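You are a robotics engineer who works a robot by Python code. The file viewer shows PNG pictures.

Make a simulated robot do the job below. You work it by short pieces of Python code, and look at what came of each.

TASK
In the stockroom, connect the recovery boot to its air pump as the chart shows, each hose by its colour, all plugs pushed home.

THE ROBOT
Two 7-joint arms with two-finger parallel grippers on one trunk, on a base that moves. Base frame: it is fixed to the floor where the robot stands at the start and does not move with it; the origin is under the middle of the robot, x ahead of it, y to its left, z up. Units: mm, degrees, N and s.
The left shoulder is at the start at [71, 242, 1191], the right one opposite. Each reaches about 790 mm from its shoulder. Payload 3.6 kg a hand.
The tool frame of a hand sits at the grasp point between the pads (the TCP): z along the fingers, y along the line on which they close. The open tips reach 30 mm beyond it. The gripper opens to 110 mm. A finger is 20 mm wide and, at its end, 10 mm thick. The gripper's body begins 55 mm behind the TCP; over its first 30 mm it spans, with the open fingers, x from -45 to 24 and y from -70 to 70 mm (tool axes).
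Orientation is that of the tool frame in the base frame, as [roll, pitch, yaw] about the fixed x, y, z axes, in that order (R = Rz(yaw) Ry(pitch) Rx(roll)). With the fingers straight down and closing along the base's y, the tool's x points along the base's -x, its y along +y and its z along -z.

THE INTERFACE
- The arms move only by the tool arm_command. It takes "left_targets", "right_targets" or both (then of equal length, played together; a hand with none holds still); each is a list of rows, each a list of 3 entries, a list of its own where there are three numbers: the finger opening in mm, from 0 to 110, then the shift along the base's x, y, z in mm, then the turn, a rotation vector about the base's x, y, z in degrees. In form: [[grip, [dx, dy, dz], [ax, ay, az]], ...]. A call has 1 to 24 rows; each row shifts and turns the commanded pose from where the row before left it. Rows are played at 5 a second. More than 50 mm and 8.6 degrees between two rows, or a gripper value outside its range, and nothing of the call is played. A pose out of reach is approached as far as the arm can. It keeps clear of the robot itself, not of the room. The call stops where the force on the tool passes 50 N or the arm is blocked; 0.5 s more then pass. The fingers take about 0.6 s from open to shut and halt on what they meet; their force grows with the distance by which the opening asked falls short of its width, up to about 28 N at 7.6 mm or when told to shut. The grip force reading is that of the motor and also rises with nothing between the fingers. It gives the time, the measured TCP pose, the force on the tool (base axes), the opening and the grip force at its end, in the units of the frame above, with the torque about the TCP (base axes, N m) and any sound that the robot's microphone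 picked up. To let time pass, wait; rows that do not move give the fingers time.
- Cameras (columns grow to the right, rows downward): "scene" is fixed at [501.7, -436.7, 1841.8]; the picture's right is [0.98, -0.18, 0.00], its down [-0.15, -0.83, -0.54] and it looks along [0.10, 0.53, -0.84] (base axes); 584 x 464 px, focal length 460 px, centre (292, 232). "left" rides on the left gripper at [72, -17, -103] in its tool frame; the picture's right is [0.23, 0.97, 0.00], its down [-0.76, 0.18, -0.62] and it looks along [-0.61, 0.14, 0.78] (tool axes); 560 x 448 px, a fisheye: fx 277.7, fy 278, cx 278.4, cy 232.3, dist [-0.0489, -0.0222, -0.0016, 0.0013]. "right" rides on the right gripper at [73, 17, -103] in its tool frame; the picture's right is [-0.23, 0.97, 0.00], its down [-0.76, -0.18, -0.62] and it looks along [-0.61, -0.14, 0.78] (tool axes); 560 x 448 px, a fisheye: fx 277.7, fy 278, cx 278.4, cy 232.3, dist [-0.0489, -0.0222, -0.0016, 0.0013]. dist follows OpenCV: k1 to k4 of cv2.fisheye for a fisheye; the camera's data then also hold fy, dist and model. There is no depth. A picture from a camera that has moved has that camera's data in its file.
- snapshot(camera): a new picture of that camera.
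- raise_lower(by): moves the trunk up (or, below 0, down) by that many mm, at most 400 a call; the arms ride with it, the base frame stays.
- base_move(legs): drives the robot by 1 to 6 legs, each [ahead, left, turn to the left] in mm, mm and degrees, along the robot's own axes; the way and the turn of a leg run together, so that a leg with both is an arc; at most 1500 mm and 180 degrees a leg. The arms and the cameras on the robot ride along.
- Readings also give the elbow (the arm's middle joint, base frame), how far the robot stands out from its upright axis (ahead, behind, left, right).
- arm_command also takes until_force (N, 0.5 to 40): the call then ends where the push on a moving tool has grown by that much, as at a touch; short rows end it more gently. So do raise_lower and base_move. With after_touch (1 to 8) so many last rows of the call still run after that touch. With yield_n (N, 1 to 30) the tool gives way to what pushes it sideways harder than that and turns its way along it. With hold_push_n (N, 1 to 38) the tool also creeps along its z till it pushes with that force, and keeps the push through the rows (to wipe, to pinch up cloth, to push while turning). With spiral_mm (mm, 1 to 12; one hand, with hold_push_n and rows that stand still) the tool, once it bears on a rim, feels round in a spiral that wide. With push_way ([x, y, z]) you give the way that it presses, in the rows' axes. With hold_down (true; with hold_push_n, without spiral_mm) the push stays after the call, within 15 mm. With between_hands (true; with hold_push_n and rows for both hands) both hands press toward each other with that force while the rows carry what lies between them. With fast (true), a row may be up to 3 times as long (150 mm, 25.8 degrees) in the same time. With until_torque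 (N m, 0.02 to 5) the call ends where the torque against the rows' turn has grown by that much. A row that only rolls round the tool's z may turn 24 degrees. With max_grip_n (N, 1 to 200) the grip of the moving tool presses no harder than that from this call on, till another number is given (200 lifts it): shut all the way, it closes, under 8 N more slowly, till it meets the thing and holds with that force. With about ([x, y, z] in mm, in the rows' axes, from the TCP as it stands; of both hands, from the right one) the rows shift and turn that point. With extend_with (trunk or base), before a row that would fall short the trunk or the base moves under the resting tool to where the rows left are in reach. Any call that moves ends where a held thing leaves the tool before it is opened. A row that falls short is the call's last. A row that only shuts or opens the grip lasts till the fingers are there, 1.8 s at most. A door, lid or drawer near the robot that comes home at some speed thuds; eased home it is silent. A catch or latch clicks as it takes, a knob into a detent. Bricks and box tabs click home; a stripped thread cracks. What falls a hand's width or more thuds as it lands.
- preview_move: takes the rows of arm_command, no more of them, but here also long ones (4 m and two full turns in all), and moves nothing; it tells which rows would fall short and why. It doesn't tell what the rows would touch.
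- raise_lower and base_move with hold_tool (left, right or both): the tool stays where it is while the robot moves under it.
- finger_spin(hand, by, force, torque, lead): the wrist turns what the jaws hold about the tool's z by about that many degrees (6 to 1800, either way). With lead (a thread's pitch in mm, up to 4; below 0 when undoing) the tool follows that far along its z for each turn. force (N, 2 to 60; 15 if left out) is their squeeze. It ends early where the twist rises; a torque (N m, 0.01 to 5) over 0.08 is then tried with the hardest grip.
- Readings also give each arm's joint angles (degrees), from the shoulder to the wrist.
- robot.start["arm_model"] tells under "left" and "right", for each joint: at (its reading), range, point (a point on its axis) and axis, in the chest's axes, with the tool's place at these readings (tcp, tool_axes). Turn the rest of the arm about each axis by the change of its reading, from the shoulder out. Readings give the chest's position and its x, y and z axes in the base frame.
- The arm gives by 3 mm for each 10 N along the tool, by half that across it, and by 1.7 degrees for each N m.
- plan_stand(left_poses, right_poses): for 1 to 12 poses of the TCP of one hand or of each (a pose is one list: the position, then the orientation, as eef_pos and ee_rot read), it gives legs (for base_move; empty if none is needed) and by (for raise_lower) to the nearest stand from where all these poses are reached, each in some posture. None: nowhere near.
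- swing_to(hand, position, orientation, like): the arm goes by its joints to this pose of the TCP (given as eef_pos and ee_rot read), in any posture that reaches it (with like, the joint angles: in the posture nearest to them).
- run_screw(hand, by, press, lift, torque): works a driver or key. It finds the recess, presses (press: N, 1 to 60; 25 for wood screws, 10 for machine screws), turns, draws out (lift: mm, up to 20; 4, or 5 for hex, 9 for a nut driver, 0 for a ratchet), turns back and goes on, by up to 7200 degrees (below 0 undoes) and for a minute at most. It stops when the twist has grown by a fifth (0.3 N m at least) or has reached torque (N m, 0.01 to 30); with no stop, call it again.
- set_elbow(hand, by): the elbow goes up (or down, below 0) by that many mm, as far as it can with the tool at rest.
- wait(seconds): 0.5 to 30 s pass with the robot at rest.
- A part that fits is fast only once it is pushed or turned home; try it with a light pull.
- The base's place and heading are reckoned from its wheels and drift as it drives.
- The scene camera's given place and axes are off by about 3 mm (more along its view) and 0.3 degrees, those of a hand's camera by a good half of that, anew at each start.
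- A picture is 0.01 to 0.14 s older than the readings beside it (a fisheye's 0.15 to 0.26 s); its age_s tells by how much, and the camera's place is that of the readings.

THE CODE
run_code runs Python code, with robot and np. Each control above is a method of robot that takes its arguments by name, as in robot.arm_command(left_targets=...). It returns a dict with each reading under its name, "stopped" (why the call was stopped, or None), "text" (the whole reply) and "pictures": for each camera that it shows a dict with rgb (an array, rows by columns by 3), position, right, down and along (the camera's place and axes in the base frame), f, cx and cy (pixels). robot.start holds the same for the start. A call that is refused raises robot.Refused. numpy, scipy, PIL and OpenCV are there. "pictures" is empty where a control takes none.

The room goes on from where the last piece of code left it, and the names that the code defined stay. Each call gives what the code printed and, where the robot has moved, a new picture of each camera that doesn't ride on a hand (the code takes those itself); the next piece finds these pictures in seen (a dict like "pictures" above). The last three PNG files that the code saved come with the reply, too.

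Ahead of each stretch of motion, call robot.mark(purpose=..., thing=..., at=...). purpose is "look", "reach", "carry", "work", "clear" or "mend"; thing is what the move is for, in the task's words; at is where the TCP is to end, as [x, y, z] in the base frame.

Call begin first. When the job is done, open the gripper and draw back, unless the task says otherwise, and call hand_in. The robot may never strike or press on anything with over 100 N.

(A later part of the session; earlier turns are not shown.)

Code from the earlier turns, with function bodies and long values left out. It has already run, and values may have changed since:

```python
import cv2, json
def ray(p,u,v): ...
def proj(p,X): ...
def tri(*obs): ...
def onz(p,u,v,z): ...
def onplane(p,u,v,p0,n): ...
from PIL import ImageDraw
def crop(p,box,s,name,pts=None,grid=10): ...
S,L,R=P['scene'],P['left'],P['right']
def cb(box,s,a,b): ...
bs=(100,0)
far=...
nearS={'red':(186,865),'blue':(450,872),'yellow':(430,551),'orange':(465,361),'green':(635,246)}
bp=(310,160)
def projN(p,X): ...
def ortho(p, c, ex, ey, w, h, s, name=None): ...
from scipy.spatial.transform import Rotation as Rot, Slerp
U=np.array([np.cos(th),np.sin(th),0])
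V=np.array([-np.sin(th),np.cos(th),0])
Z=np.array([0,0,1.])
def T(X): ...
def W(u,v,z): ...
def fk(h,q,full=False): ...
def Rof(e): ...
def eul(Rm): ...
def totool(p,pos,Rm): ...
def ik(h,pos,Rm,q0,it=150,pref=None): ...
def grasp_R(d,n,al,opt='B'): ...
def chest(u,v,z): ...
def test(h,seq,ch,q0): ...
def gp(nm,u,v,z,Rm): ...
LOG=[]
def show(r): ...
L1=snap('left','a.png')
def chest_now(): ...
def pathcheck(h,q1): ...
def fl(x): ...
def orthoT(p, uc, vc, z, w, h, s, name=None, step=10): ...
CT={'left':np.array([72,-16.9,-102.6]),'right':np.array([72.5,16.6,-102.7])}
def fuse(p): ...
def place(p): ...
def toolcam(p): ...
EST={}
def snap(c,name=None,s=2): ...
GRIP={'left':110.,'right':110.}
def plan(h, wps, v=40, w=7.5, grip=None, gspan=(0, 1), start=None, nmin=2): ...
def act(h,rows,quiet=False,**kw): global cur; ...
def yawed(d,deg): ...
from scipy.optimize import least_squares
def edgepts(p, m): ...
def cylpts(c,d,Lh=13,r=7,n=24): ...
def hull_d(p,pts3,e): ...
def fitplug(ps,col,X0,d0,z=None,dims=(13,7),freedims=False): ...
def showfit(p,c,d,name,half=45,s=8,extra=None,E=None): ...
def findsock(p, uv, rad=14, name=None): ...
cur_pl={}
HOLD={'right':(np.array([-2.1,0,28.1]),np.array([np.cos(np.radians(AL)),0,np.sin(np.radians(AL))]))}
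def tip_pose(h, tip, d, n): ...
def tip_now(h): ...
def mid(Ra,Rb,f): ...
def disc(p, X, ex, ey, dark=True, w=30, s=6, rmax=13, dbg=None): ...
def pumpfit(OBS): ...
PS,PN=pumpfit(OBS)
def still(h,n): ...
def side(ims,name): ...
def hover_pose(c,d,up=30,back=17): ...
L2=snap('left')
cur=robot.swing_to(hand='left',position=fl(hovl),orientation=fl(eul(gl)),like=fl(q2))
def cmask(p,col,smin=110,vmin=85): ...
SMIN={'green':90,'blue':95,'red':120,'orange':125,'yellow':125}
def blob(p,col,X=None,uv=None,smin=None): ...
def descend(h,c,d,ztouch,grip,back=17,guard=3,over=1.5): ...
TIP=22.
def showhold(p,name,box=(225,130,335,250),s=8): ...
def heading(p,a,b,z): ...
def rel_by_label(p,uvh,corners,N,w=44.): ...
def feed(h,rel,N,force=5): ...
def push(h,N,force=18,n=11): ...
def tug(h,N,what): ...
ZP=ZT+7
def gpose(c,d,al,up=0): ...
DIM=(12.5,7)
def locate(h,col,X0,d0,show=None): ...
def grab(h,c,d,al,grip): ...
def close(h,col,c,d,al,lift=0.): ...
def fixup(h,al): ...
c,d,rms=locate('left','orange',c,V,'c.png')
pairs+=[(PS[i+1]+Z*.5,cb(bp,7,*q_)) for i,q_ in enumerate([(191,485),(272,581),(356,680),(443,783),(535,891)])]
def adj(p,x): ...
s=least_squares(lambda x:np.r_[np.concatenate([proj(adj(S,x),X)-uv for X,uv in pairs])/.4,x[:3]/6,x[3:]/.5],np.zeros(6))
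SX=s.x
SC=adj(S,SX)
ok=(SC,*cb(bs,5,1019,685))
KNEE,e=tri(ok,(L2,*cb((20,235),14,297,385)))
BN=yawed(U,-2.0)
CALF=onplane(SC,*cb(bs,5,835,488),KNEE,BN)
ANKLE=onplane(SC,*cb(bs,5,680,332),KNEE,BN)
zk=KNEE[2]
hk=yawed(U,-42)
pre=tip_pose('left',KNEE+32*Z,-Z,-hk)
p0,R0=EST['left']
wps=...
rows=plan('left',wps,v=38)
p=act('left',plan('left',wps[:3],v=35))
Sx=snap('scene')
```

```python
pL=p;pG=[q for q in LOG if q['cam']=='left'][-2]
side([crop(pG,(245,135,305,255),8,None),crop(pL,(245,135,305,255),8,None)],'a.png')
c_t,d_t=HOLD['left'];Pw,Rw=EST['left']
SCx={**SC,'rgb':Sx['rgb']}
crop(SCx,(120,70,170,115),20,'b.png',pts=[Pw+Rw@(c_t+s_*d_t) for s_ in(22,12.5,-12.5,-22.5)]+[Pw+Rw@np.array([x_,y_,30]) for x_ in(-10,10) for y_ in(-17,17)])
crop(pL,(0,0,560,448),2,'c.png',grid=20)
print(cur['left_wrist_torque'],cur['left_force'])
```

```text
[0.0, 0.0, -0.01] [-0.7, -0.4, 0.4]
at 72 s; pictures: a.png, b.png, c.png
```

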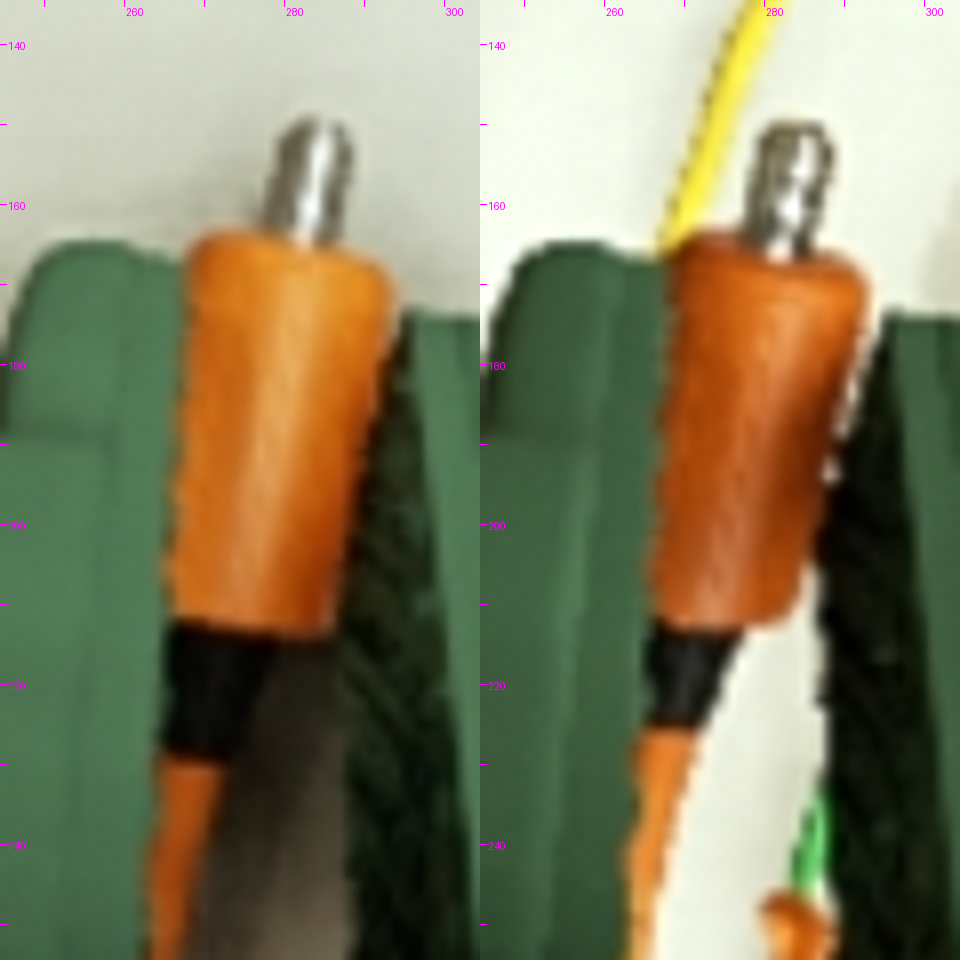

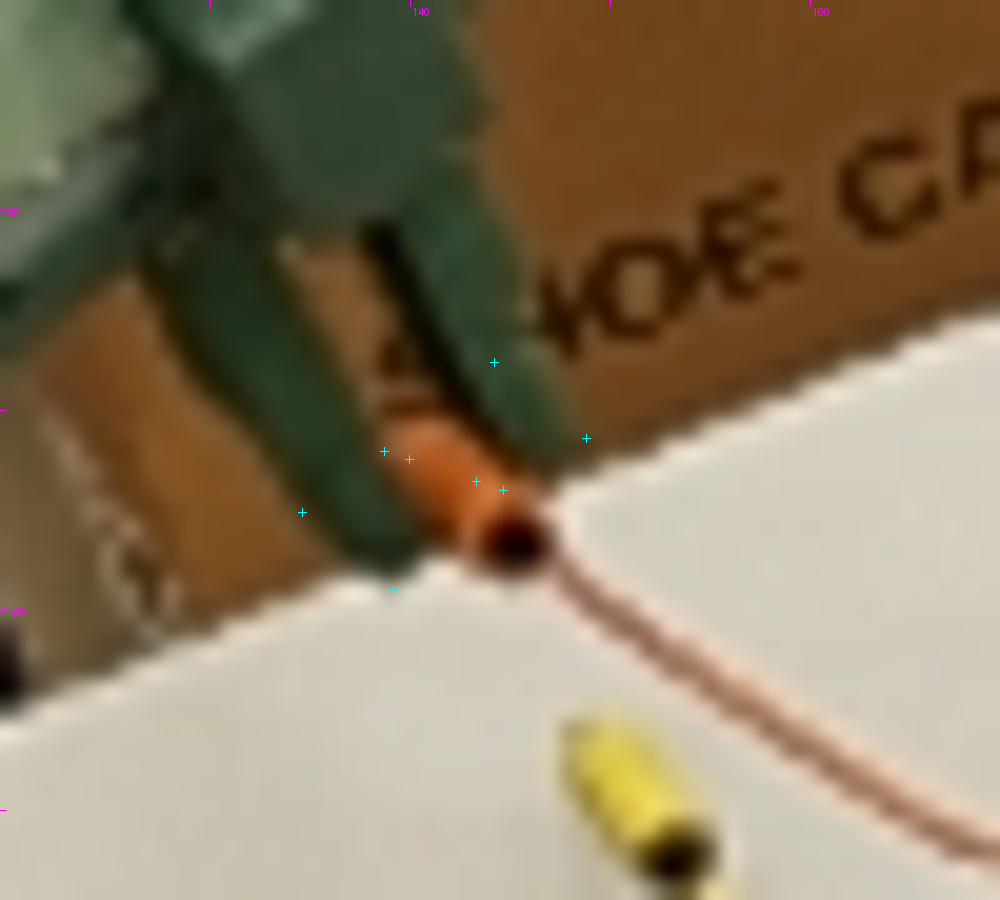

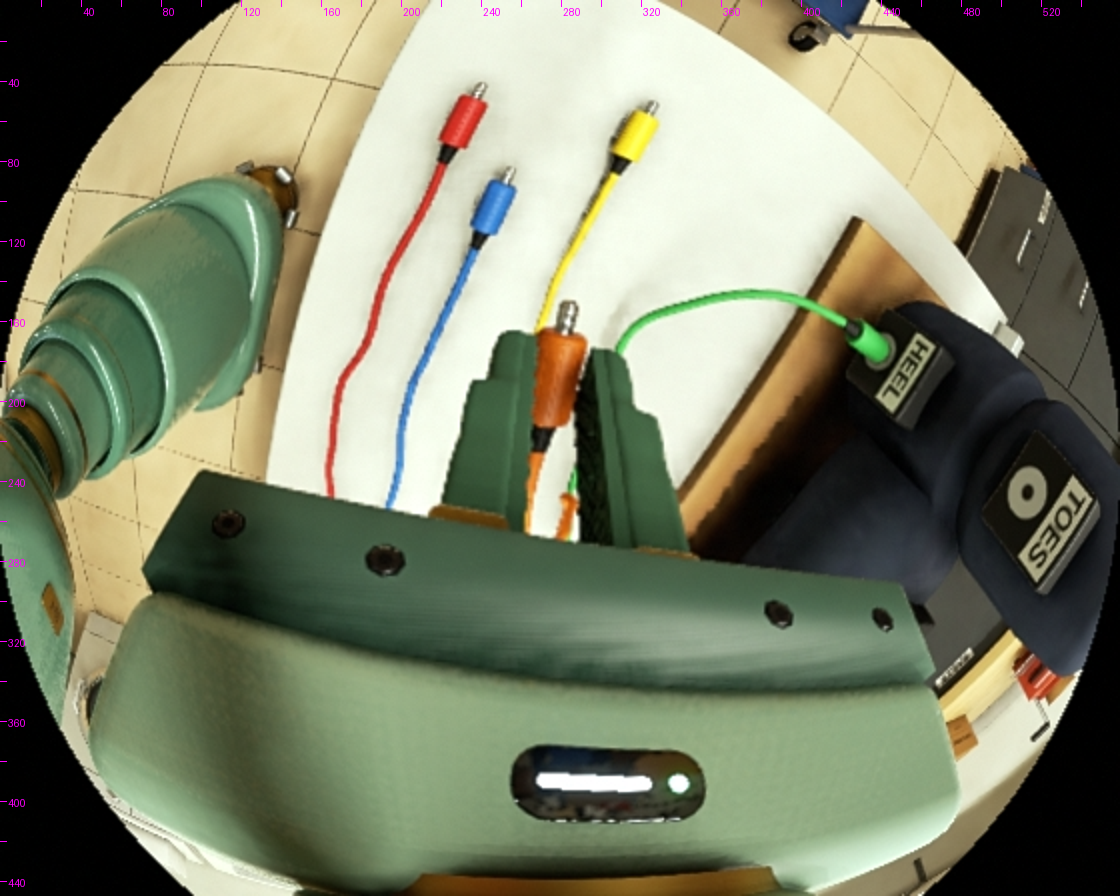

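```python
def softmask(p,col):
    return p
def fithold(p,col,x0,show=None,extra=None):
    # pose of the held plug in the tool's x-z plane from the visible outline of its body and black tail
    q={**toolcam(p),'rgb':p['rgb']};c0,d0=x0
    m=cmask(q,col,SMIN[col],vmin=60).astype('u1');n,lab,stt,cen=cv2.connectedComponentsWithStats(m,connectivity=4)
    uv=proj(q,c0);i=lab[int(uv[1]),int(uv[0])];mm=np.zeros_like(m);cv2.fillConvexPoly(mm,cv2.convexHull(np.argwhere(lab==i)[:,::-1].astype('i4')),1)
    e=edgepts(q,mm>0);return q,e
cur=robot.wait(seconds=1.0);pW=snap('left');print(cur['left_grip_width'],cur['left_mean force'],cur['left_wrist_torque'])
side([crop(pL,(245,135,305,255),8,None),crop(pW,(245,135,305,255),8,None)],'a.png')
# overlays for candidate pitches about a point 4 mm ahead of the centre
def drawplug(p,c_t,d_t,box=(250,140,305,240),s=7):
    q={**toolcam(p),'rgb':p['rgb']};im=crop(q,box,s,None);dr=ImageDraw.Draw(im)
    def ring(sx,r,colr):
        a=np.array([0,1.,0]);b=np.cross(d_t,a);t=np.linspace(0,2*np.pi,40);u,v=projN(q,c_t+sx*d_t+r*(np.cos(t)[:,None]*a+np.sin(t)[:,None]*b))
        dr.line([((x-box[0]+.5)*s,(y-box[1]+.5)*s) for x,y in zip(u,v)],fill=colr)
    ring(21.5,2.2,(255,0,0));ring(12.5,2.6,(255,0,0));ring(11.5,7,(0,255,255));ring(-12.5,7,(0,255,255));ring(-22,2.9,(255,255,0))
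    return im
ims=[drawplug(pG,c_t,d_t)]
for pv in(12,20,28):
    r=Rot.from_rotvec([0,np.radians(pv),0]);pc=c_t+4*d_t;d2=r.apply(d_t);ims.append(drawplug(pW,pc-4*d2,d2));print(pv,pc,d2)
side(ims,'b.png')
```

```text
13.1 [-0.09, 0.22, -0.13] [-0.01, 0.02, 0.02]
12 [ 3.2  0.  30.8] [1.  0.  0.3]
20 [ 3.2  0.  30.8] [1.  0.  0.2]
28 [ 3.2  0.  30.8] [1. 0. 0.]
at 73 s; pictures: scene, a.png, b.png
```

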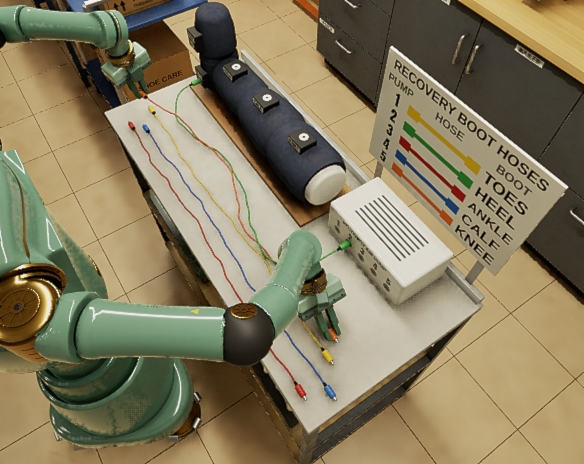

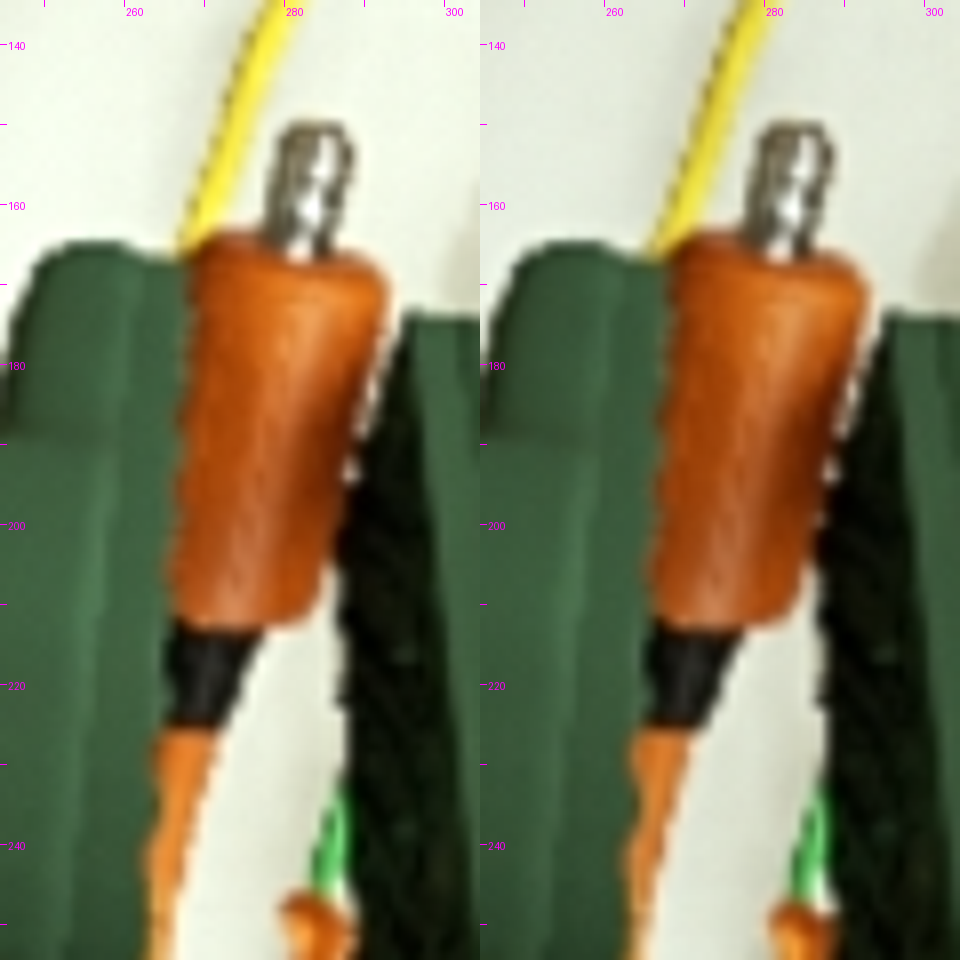

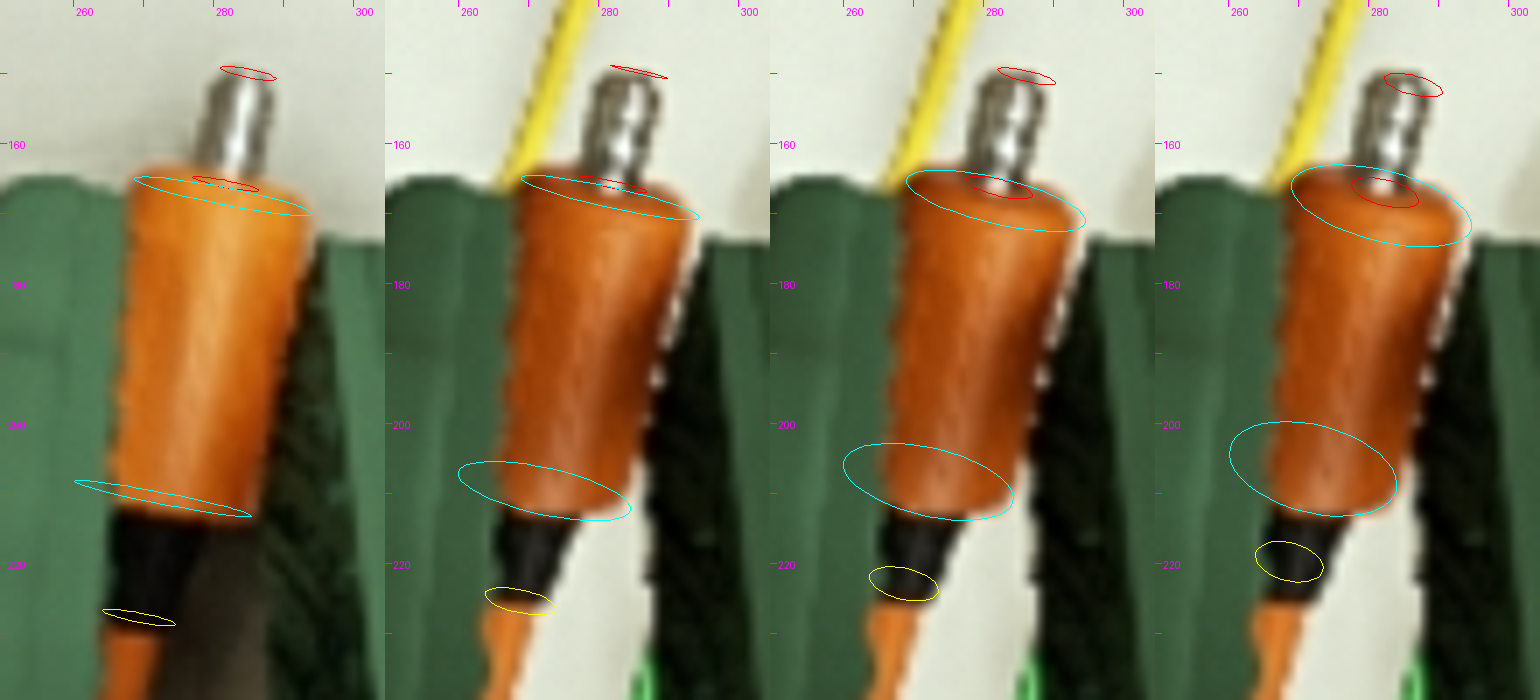

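```python
d8=np.array([np.cos(np.radians(8)),0,np.sin(np.radians(8))]);HOLD['left']=(np.array([3.2,0,30.8])-4*d8,d8)
dd=yawed(V,5);g=grasp_R(dd,Z,12,'A');cdown=W(497,545,ZP+1.2)
tg=cdown-g@HOLD['left'][0];print(T(tg))
robot.mark(purpose='mend',thing='orange hose plug, turned in the fingers: grip it anew',at=fl(tg))
p0,R0=EST['left']
p=act('left',plan('left',[(W(499,500,960),mid(R0,g,.6)),(tg+W(0,-2,18),g),(tg,g)],v=28))
showhold(p,'a.png');crop(p,(0,0,560,448),2,'b.png',grid=20)
```

```text
[497.5 539.5 888.6]
left n 8 stopped: None t 74.9 | uvz [496.8 539.1 889.2] F [-1.  -0.2  6.4] grip 13.1 27.4 q [ 89.  69. -99.  95. 103. -95. -28.]
   ["left joints allow a turn about the tool's z of: [140.0, -200.0]"]
at 75 s; pictures: scene, a.png, b.png
```

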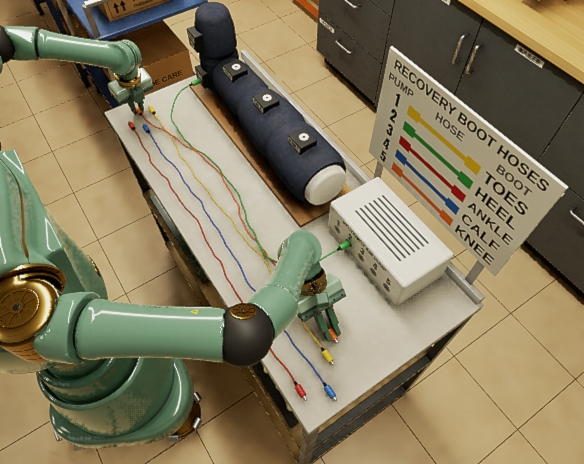

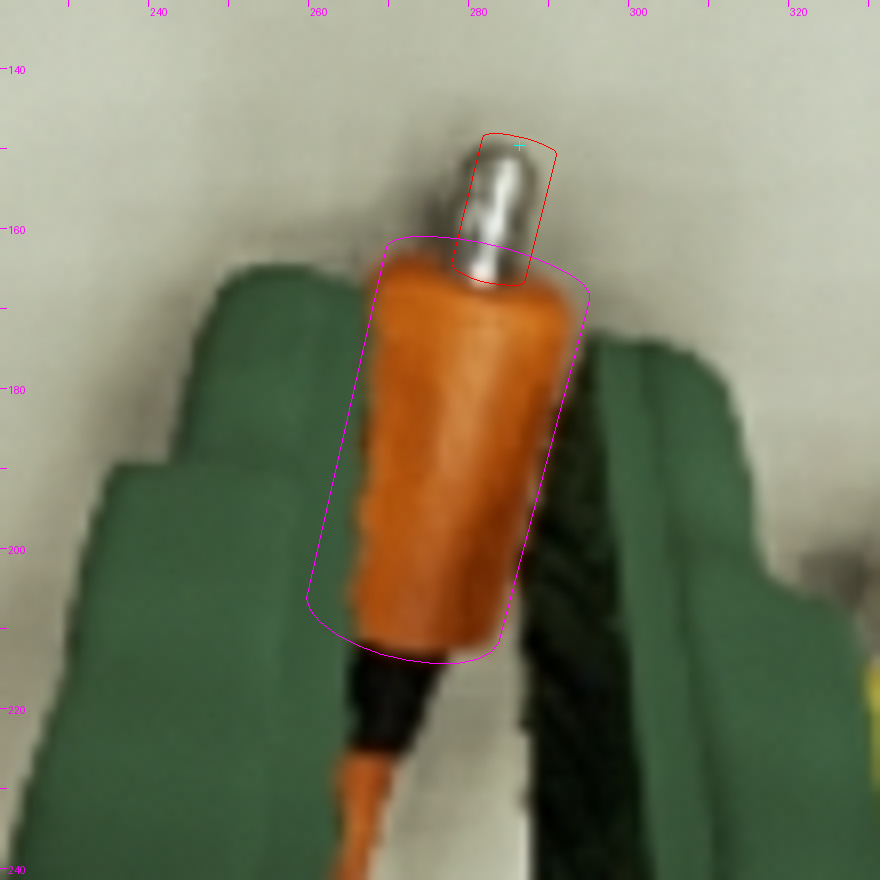

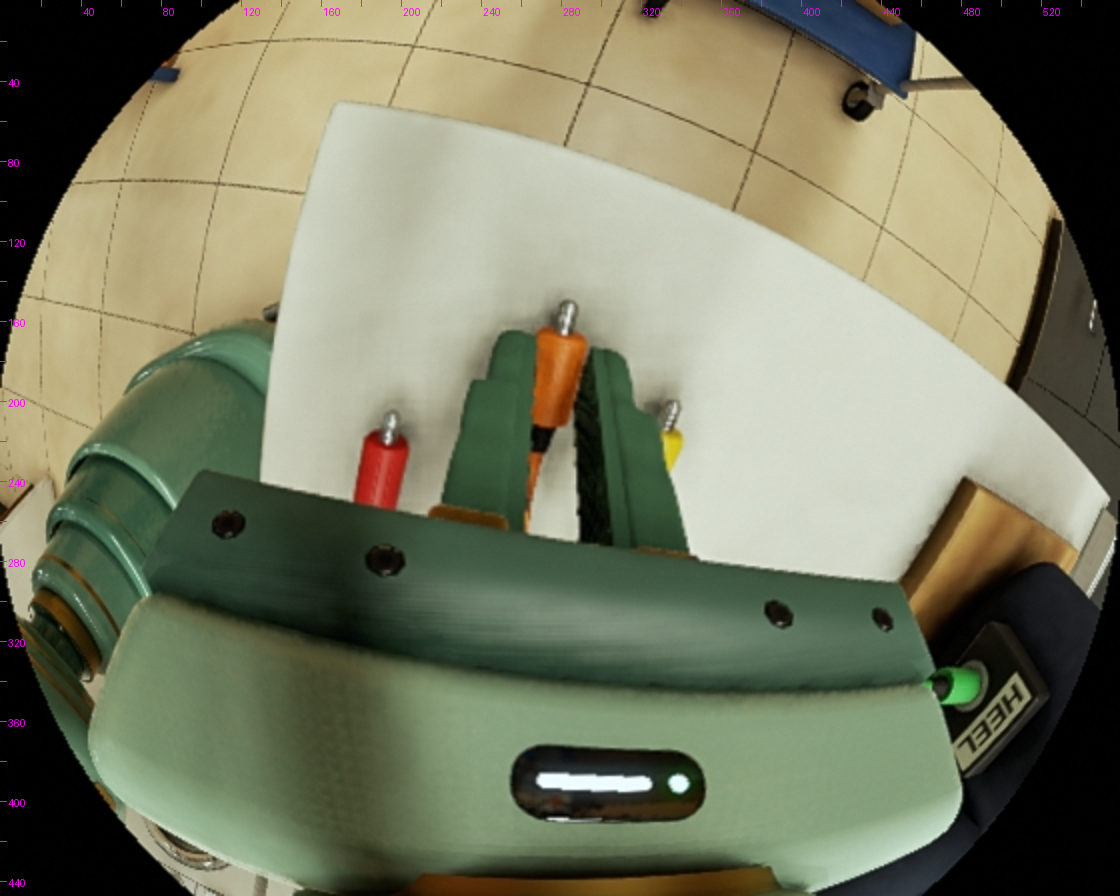

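```python
p=act('left',[[25,[0,0,0],[0,0,0]],[25,[0,0,0],[0,0,0]]])
c,d,rms=locate('left','orange',cdown,dd,'a.png')
tg,g=gpose(c,d,12);print(T(tg-EST['left'][0]))
```

```text
left n 2 stopped: None t 76.5 | uvz [497.4 539.5 888.9] F [0.1 0.2 0.8] grip 25.2 0.0 q [ 89.  69. -99.  95. 103. -95. -27.]
   ["left joints allow a turn about the tool's z of: [140.0, -200.0]"]
orange [495.2 544.4 857.7] yaw 3.0 rms 1.22
[-1.3 -1.6 -6.1]
at 76 s; pictures: scene, a.png
```

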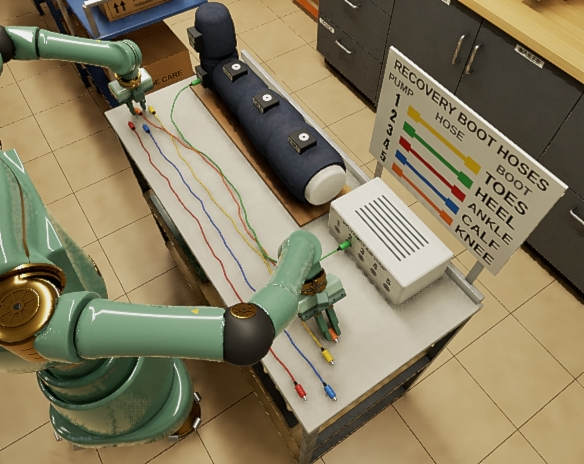

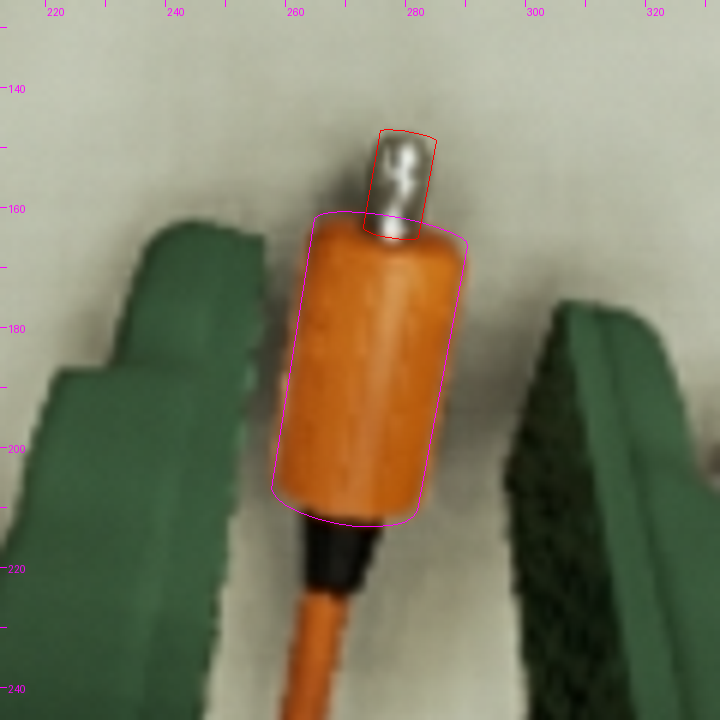

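```python
def grab(h,c,d,al,grip,over=3.):
    tg,g=gpose(c,d,al);p0,R0=EST[h]
    dxy=(tg-p0)*[1,1,0];dr=np.degrees(Rot.from_matrix(g@R0.T).as_rotvec());D=p0[2]-tg[2]
    tail=[2,1.5,1.2,1.2,1.1];rest=D+over+.7-sum(tail);n=max(1,int(np.ceil(rest/5)));dz=[rest/n]*n+tail;k=max(2,n//2)
    return act(h,[[grip,fl(dxy/k*(i<k)-Z*a),fl(dr/k*(i<k))] for i,a in enumerate(dz)],until_force=2.5)
def close(h,col,c,d,al,lift=.4):
    p=[q for q in LOG if q['cam']==h][-1];a=np.radians(al);up=-(10*np.sin(a)+30*np.cos(a)-7)
    c,d,yw,dm,rms=fitplug([p],col,c,d,z=p['P'][2]+up,dims=DIM);dt=np.array([np.cos(a),0,np.sin(a)]);nt=np.array([dt[2],0,-dt[0]])
    ct=p['R'].T@(c-p['P']);print('in tool: along %.1f side %.1f table %.1f yaw %.1f rms %.2f'%(ct@dt,ct[1],c[2]-7,yw,rms))
    showfit(p,c,d,'b.png',half=60,s=6)
    assert abs(ct[1])<3.5 and rms<2.2
    HOLD[h]=((ct@dt)*dt+(up-.2)*nt,dt)
    p=act(h,[[min(GRIP[h],20),[0,0,lift],[0,0,0]],[0,[0,0,0],[0,0,0]]]);showhold(p,'a.png');return p
p=grab('left',c,d,12,25)
assert cur['stopped']
pG=close('left','orange',c,d,12);print(HOLD['left'])
```

```text
left n 6 stopped: stopped in row 5 (left hand): the force on the tool changed by as much as was asked; the commanded pose now lies on the row's line, as far along as the tool got t 78.0 | uvz [496.6 538.2 881.7] F [-0.6  1.1  1.4] grip 25.3 0.1 q [ 88.  69. -99.  95. 103. -94. -24.]
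   ["left joints allow a turn about the tool's z of: [150.0, -190.0]", "stopped in row 5 (left hand): the force on the tool changed by as much as was asked; the commanded pose now lies on the row's line, as far along as the tool got"]
in tool: along 6.4 side 0.1 table 850.3 yaw 0.3 rms 1.32
left n 2 stopped: None t 79.0 | uvz [496.  537.7 882.6] F [-0.3 -0.2 -0.3] grip 13.4 28.4 q [ 88.  69. -99.  95. 103. -95. -24.]
   ["left joints allow a turn about the tool's z of: [150.0, -190.0]"]
(array([ 1.1,  0. , 25.4]), array([1. , 0. , 0.2]))
at 79 s; pictures: scene, b.png, a.png
```

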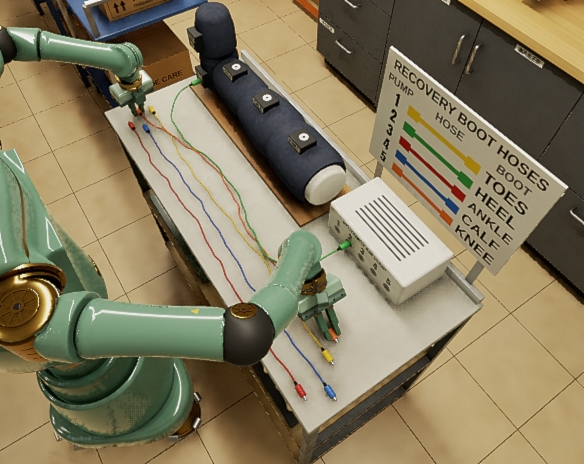

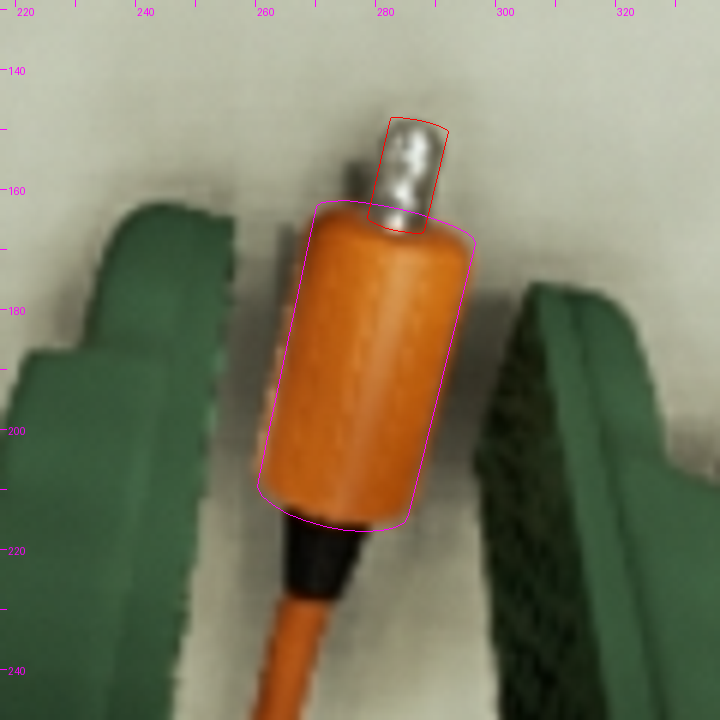

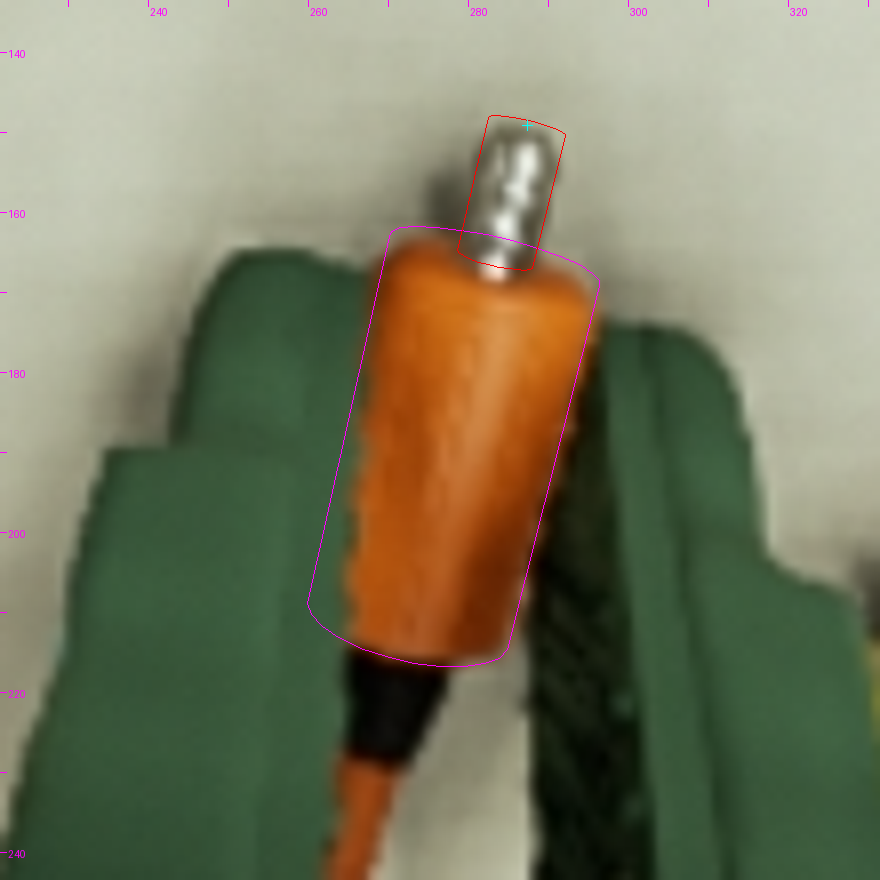

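```python
def plug_pose(h,c,d,n):
    d=np.array(d,float);d/=np.linalg.norm(d);return tip_pose(h,c+TIP*d,d,np.array(n,float))
def dn(pitch,roll,yaw=0):
    a,b=np.radians(pitch),np.radians(roll);d=np.cos(a)*V-np.sin(a)*Z;up=np.sin(a)*V+np.cos(a)*Z
    return yawed(d,yaw),yawed(np.cos(b)*up-np.sin(b)*U,yaw)
def prev(h,rows):
    while len(rows)>24:
        rr=[[a[0],fl(np.add(a[1],b[1])),fl(np.degrees((Rot.from_rotvec(np.radians(b[2]))*Rot.from_rotvec(np.radians(a[2]))).as_rotvec()))] for a,b in zip(rows[::2],rows[1::2])]
        rows=rr+([rows[-1]] if len(rows)%2 else [])
    print(robot.preview_move(**{h+'_targets':rows})['text'])
p0,R0=EST['left'];c0=p0+R0@HOLD['left'][0]
YK=-12
wps=[plug_pose('left',c0+W(2,-3,30),*dn(0,6,3)),plug_pose('left',W(540,490,950),*dn(3,45)),plug_pose('left',W(600,380,1030),*dn(25,72)),plug_pose('left',W(665,215,1095),*dn(62,85,YK/2)),plug_pose('left',KNEE+W(-12,3,50+TIP),*dn(90,90,YK))]
for a in wps: print(T(a[0]),'plug dir',T(a[1]@HOLD['left'][1]),'tool z',T(a[1][:,2]),'cam',T(a[0]+a[1]@CT['left']))
test('left',[(str(i),a[0],a[1]) for i,a in enumerate(wps)],chest_now(),cur['left_joint angles'])
rows=plan('left',wps,v=38);print(len(rows));prev('left',rows)
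```

```text
[495.  534.5 912.4] plug dir [-0.1  1.   0. ] tool z [ 0.1  0.2 -1. ] cam [ 463.6  582.  1025.4]
[522.6 484.6 967.7] plug dir [ 0.   1.  -0.1] tool z [ 0.7  0.2 -0.7] cam [ 429.1  537.2 1034.7]
[ 576.6  377.5 1039.6] plug dir [ 0.   0.9 -0.4] tool z [ 0.9  0.1 -0.4] cam [ 461.7  430.2 1036.6]
[ 640.5  216.5 1101.6] plug dir [ 0.   0.5 -0.9] tool z [ 1.  -0.1 -0.2] cam [ 526.5  245.6 1055.1]
[ 713.8   40.8 1111.2] plug dir [ 0.  0. -1.] tool z [ 1.  -0.2 -0.2] cam [ 597.5   48.2 1062.1]
0        [  72.   73.  -75.  103.   98. -100.  -24.] err 0 0 way 0 elbow [ 215.  607. 1143.]
1        [ 56.  83. -63. 126.  53. -71.  -6.] err 0 0 way 0 elbow [ 164.  623. 1154.]
2        [ 51.  66. -53. 130.  30. -77.  27.] err 0 0 way 0 elbow [ 220.  593. 1091.]
3        [ 56.  30. -48. 118.  24. -87.  50.] err 0 0 way 0 elbow [ 328.  457. 1015.]
4        [ 71.   5. -60.  83.  16. -73.  78.] err 0 0 way 0 elbow [ 394.  317. 1060.]
21
every row is in reach
at 79 s; pictures: scene
```

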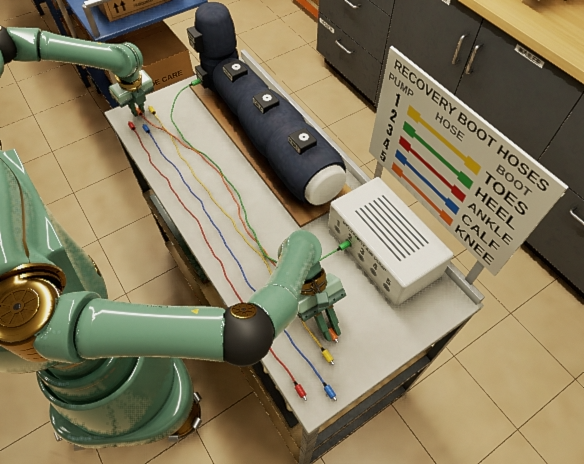

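```python
robot.mark(purpose='carry',thing="orange hose plug to the boot's KNEE socket",at=fl(plug_pose('left',KNEE+12.5*Z,*dn(90,90,YK))[0]))
p=act('left',plan('left',wps[:3],v=35))
Sx=snap('scene');crop(Sx,(90,10,350,280),4,'b.png');side([crop(pG,(245,135,305,255),8,None),crop(p,(245,135,305,255),8,None)],'a.png');crop(p,(0,0,560,448),2,'c.png',grid=20)
```

```text
left n 12 stopped: None t 81.7 | uvz [ 577.7  376.6 1038.9] F [-0.3  0.7 -0.2] grip 13.4 28.4 q [ 82.  70. -89. 130.  28. -75.  41.]
   ["left joints allow a turn about the tool's z of: [240.0, -230.0]"]
at 82 s; pictures: scene, b.png, a.png, c.png
```

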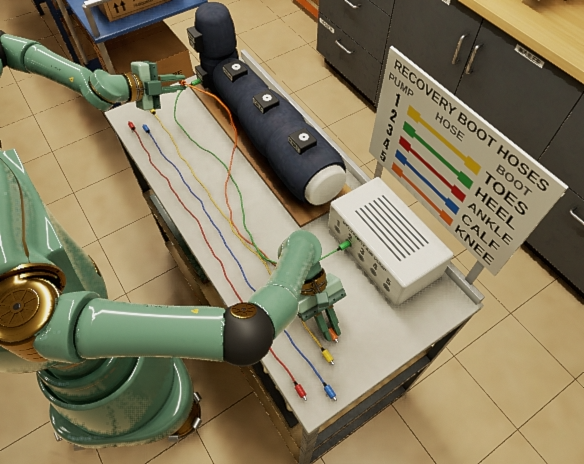

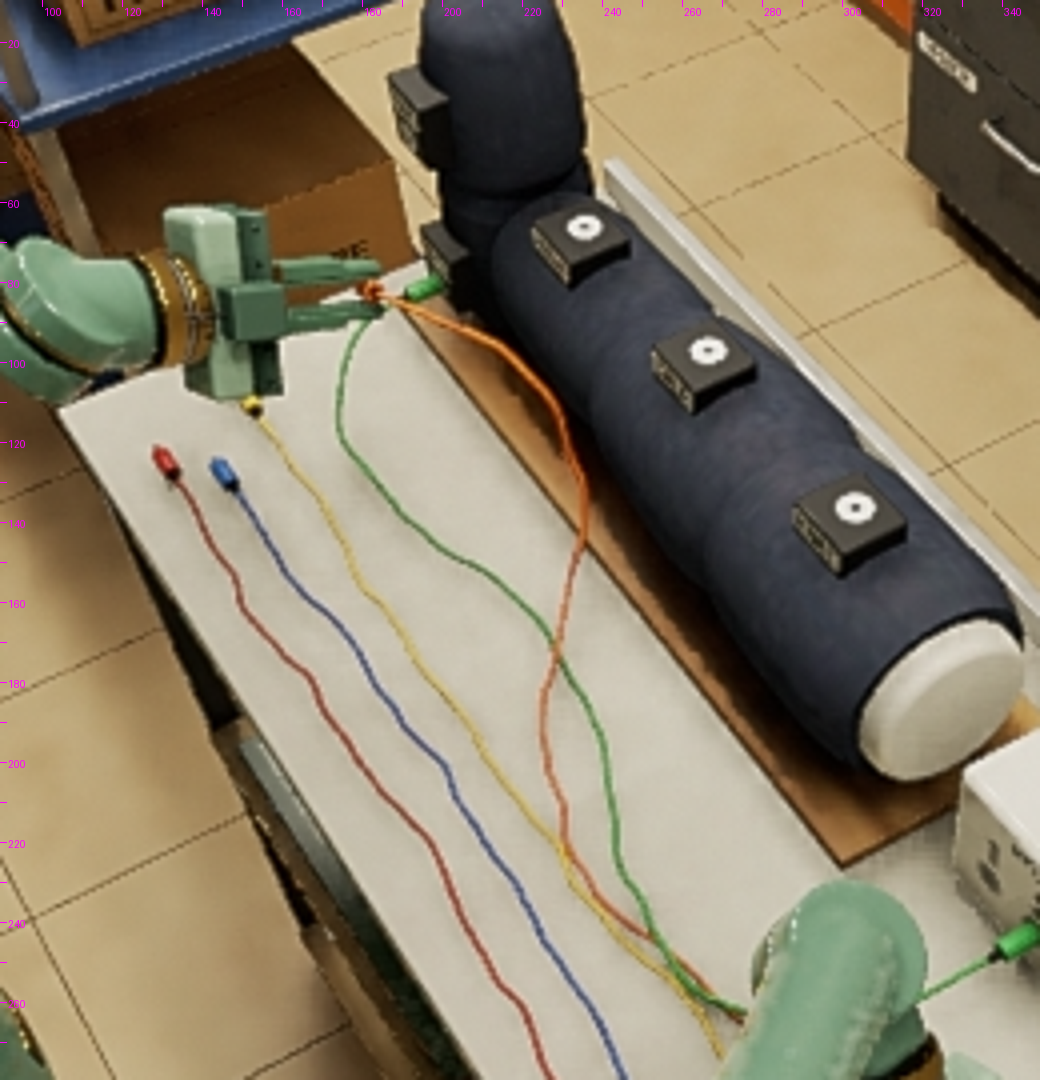

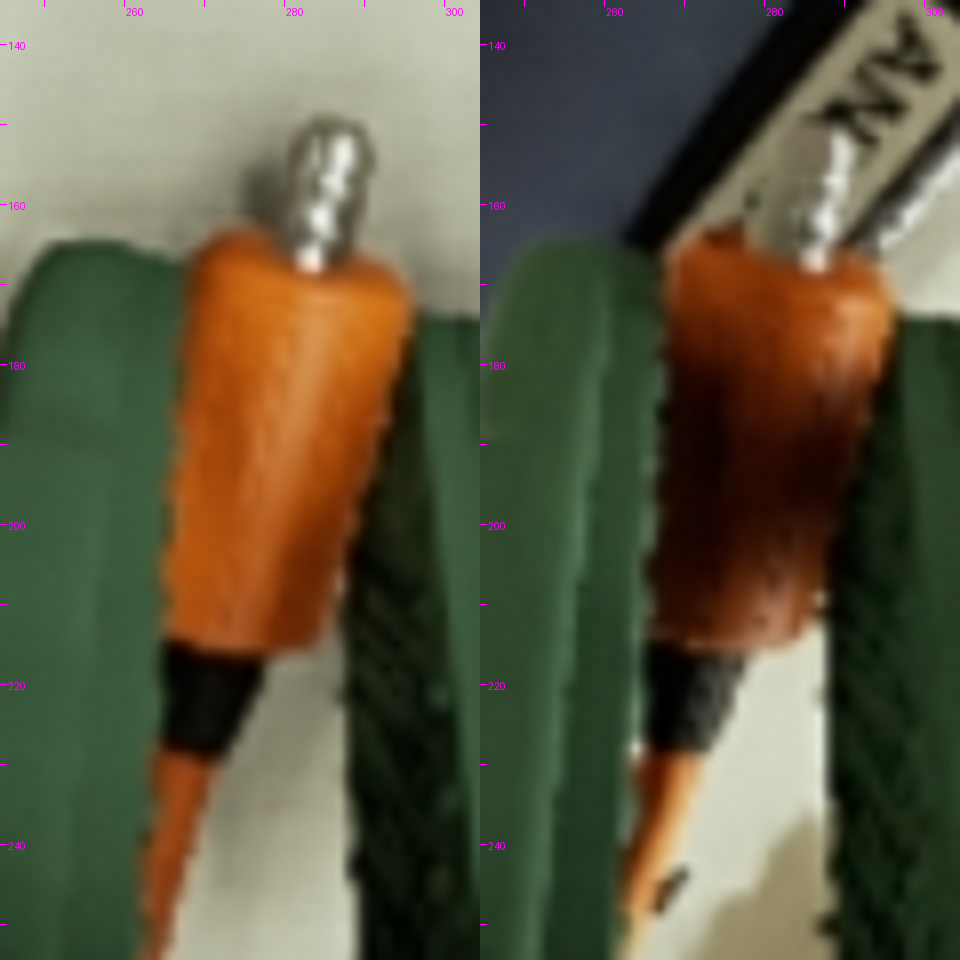

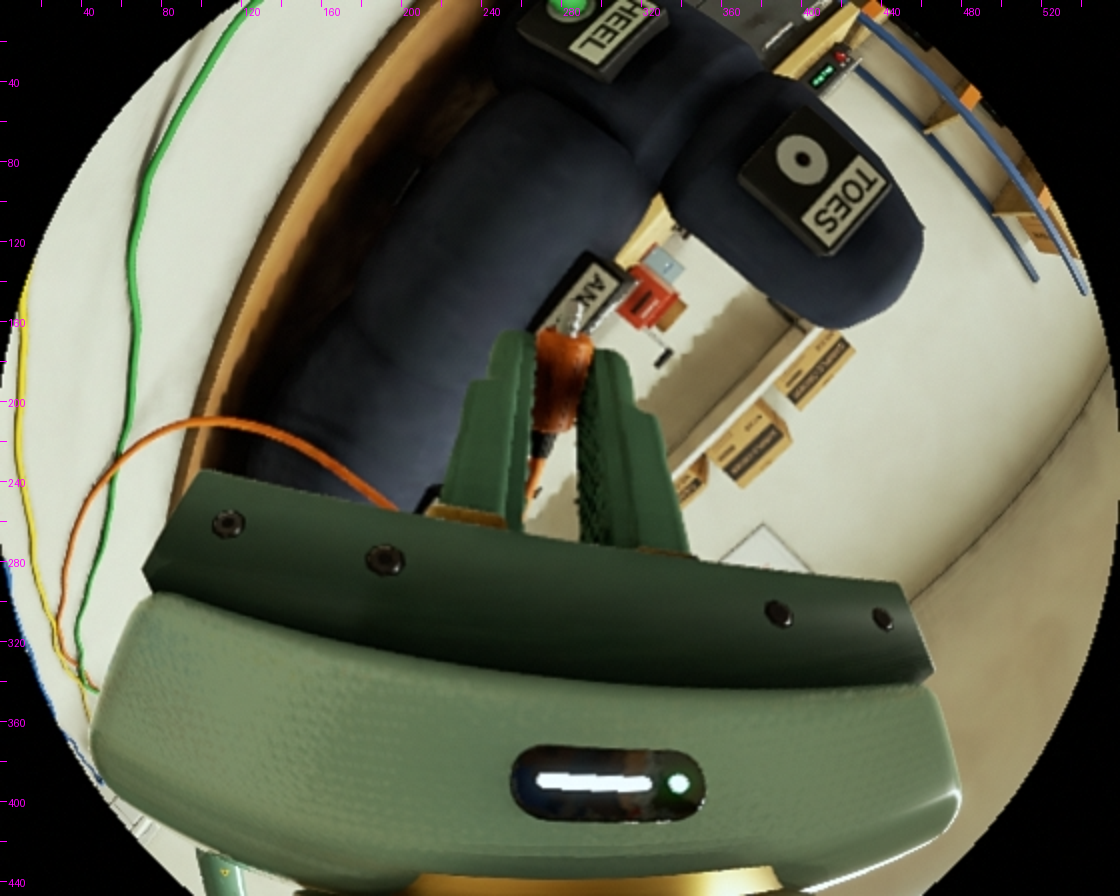

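```python
pT=p;wpsK=wps
def to_pump(k,col,stand=8):
    p0,R0=EST['right'];tg=PS[k]+Z*.5;pre=tip_pose('right',tg-stand*PN,PN,Z);far_=tip_pose('right',tg-32*PN+3*Z,PN,Z)
    robot.mark(purpose='carry',thing=f'{col} hose plug to pump socket {k}',at=fl(pre[0]+(stand+9)*PN))
    m=(p0+far_[0])/2;m[2]=921
    return [(p0+W(4,2,24),mid(R0,pre[1],.04)),(m,mid(R0,pre[1],.6)),far_,pre]
def pump_rel(p,k,r0=11.05):
    uv,r_,X=disc(p,PS[k],yawed(PN,-90),-Z);o=p['position'];Xs=o+(X-o)*r0/r_;t_,d_=tip_now('right')
    print('r %.2f'%r_,'socket by size',T(Xs),'map',T(PS[k]),'tip',T(t_),'rel',T(Xs-t_));return Xs,t_
pGr=[q for q in LOG if q['cam']=='right'][-1]
w_=to_pump(5,'orange');rows=plan('right',w_,v=28);prev('right',rows)
p=act('right',rows)
Xs,t_=pump_rel(p,5)
side([crop(pGr,(235,110,315,250),6,None),crop(p,(235,110,315,250),6,None,pts=[t_,Xs])],'a.png');crop(p,(0,0,560,448),2,'b.png',grid=20)
```

```text
every row is in reach
right n 14 stopped: None t 84.9 | uvz [ 676.2 -346.2  913.1] F [-0.7 -0.4  0.5] grip 13.5 28.2 q [ 104.   56. -124.   82. -122.   32.   39.]
   ["right joints allow a turn about the tool's z of: [150.0, -220.0]"]
r 10.94 socket by size [ 721.9 -345.1  892.3] map [ 721.4 -347.   890.1] tip [ 714.7 -346.8  890.5] rel [7.3 1.8 1.8]
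at 85 s; pictures: scene, a.png, b.png
```

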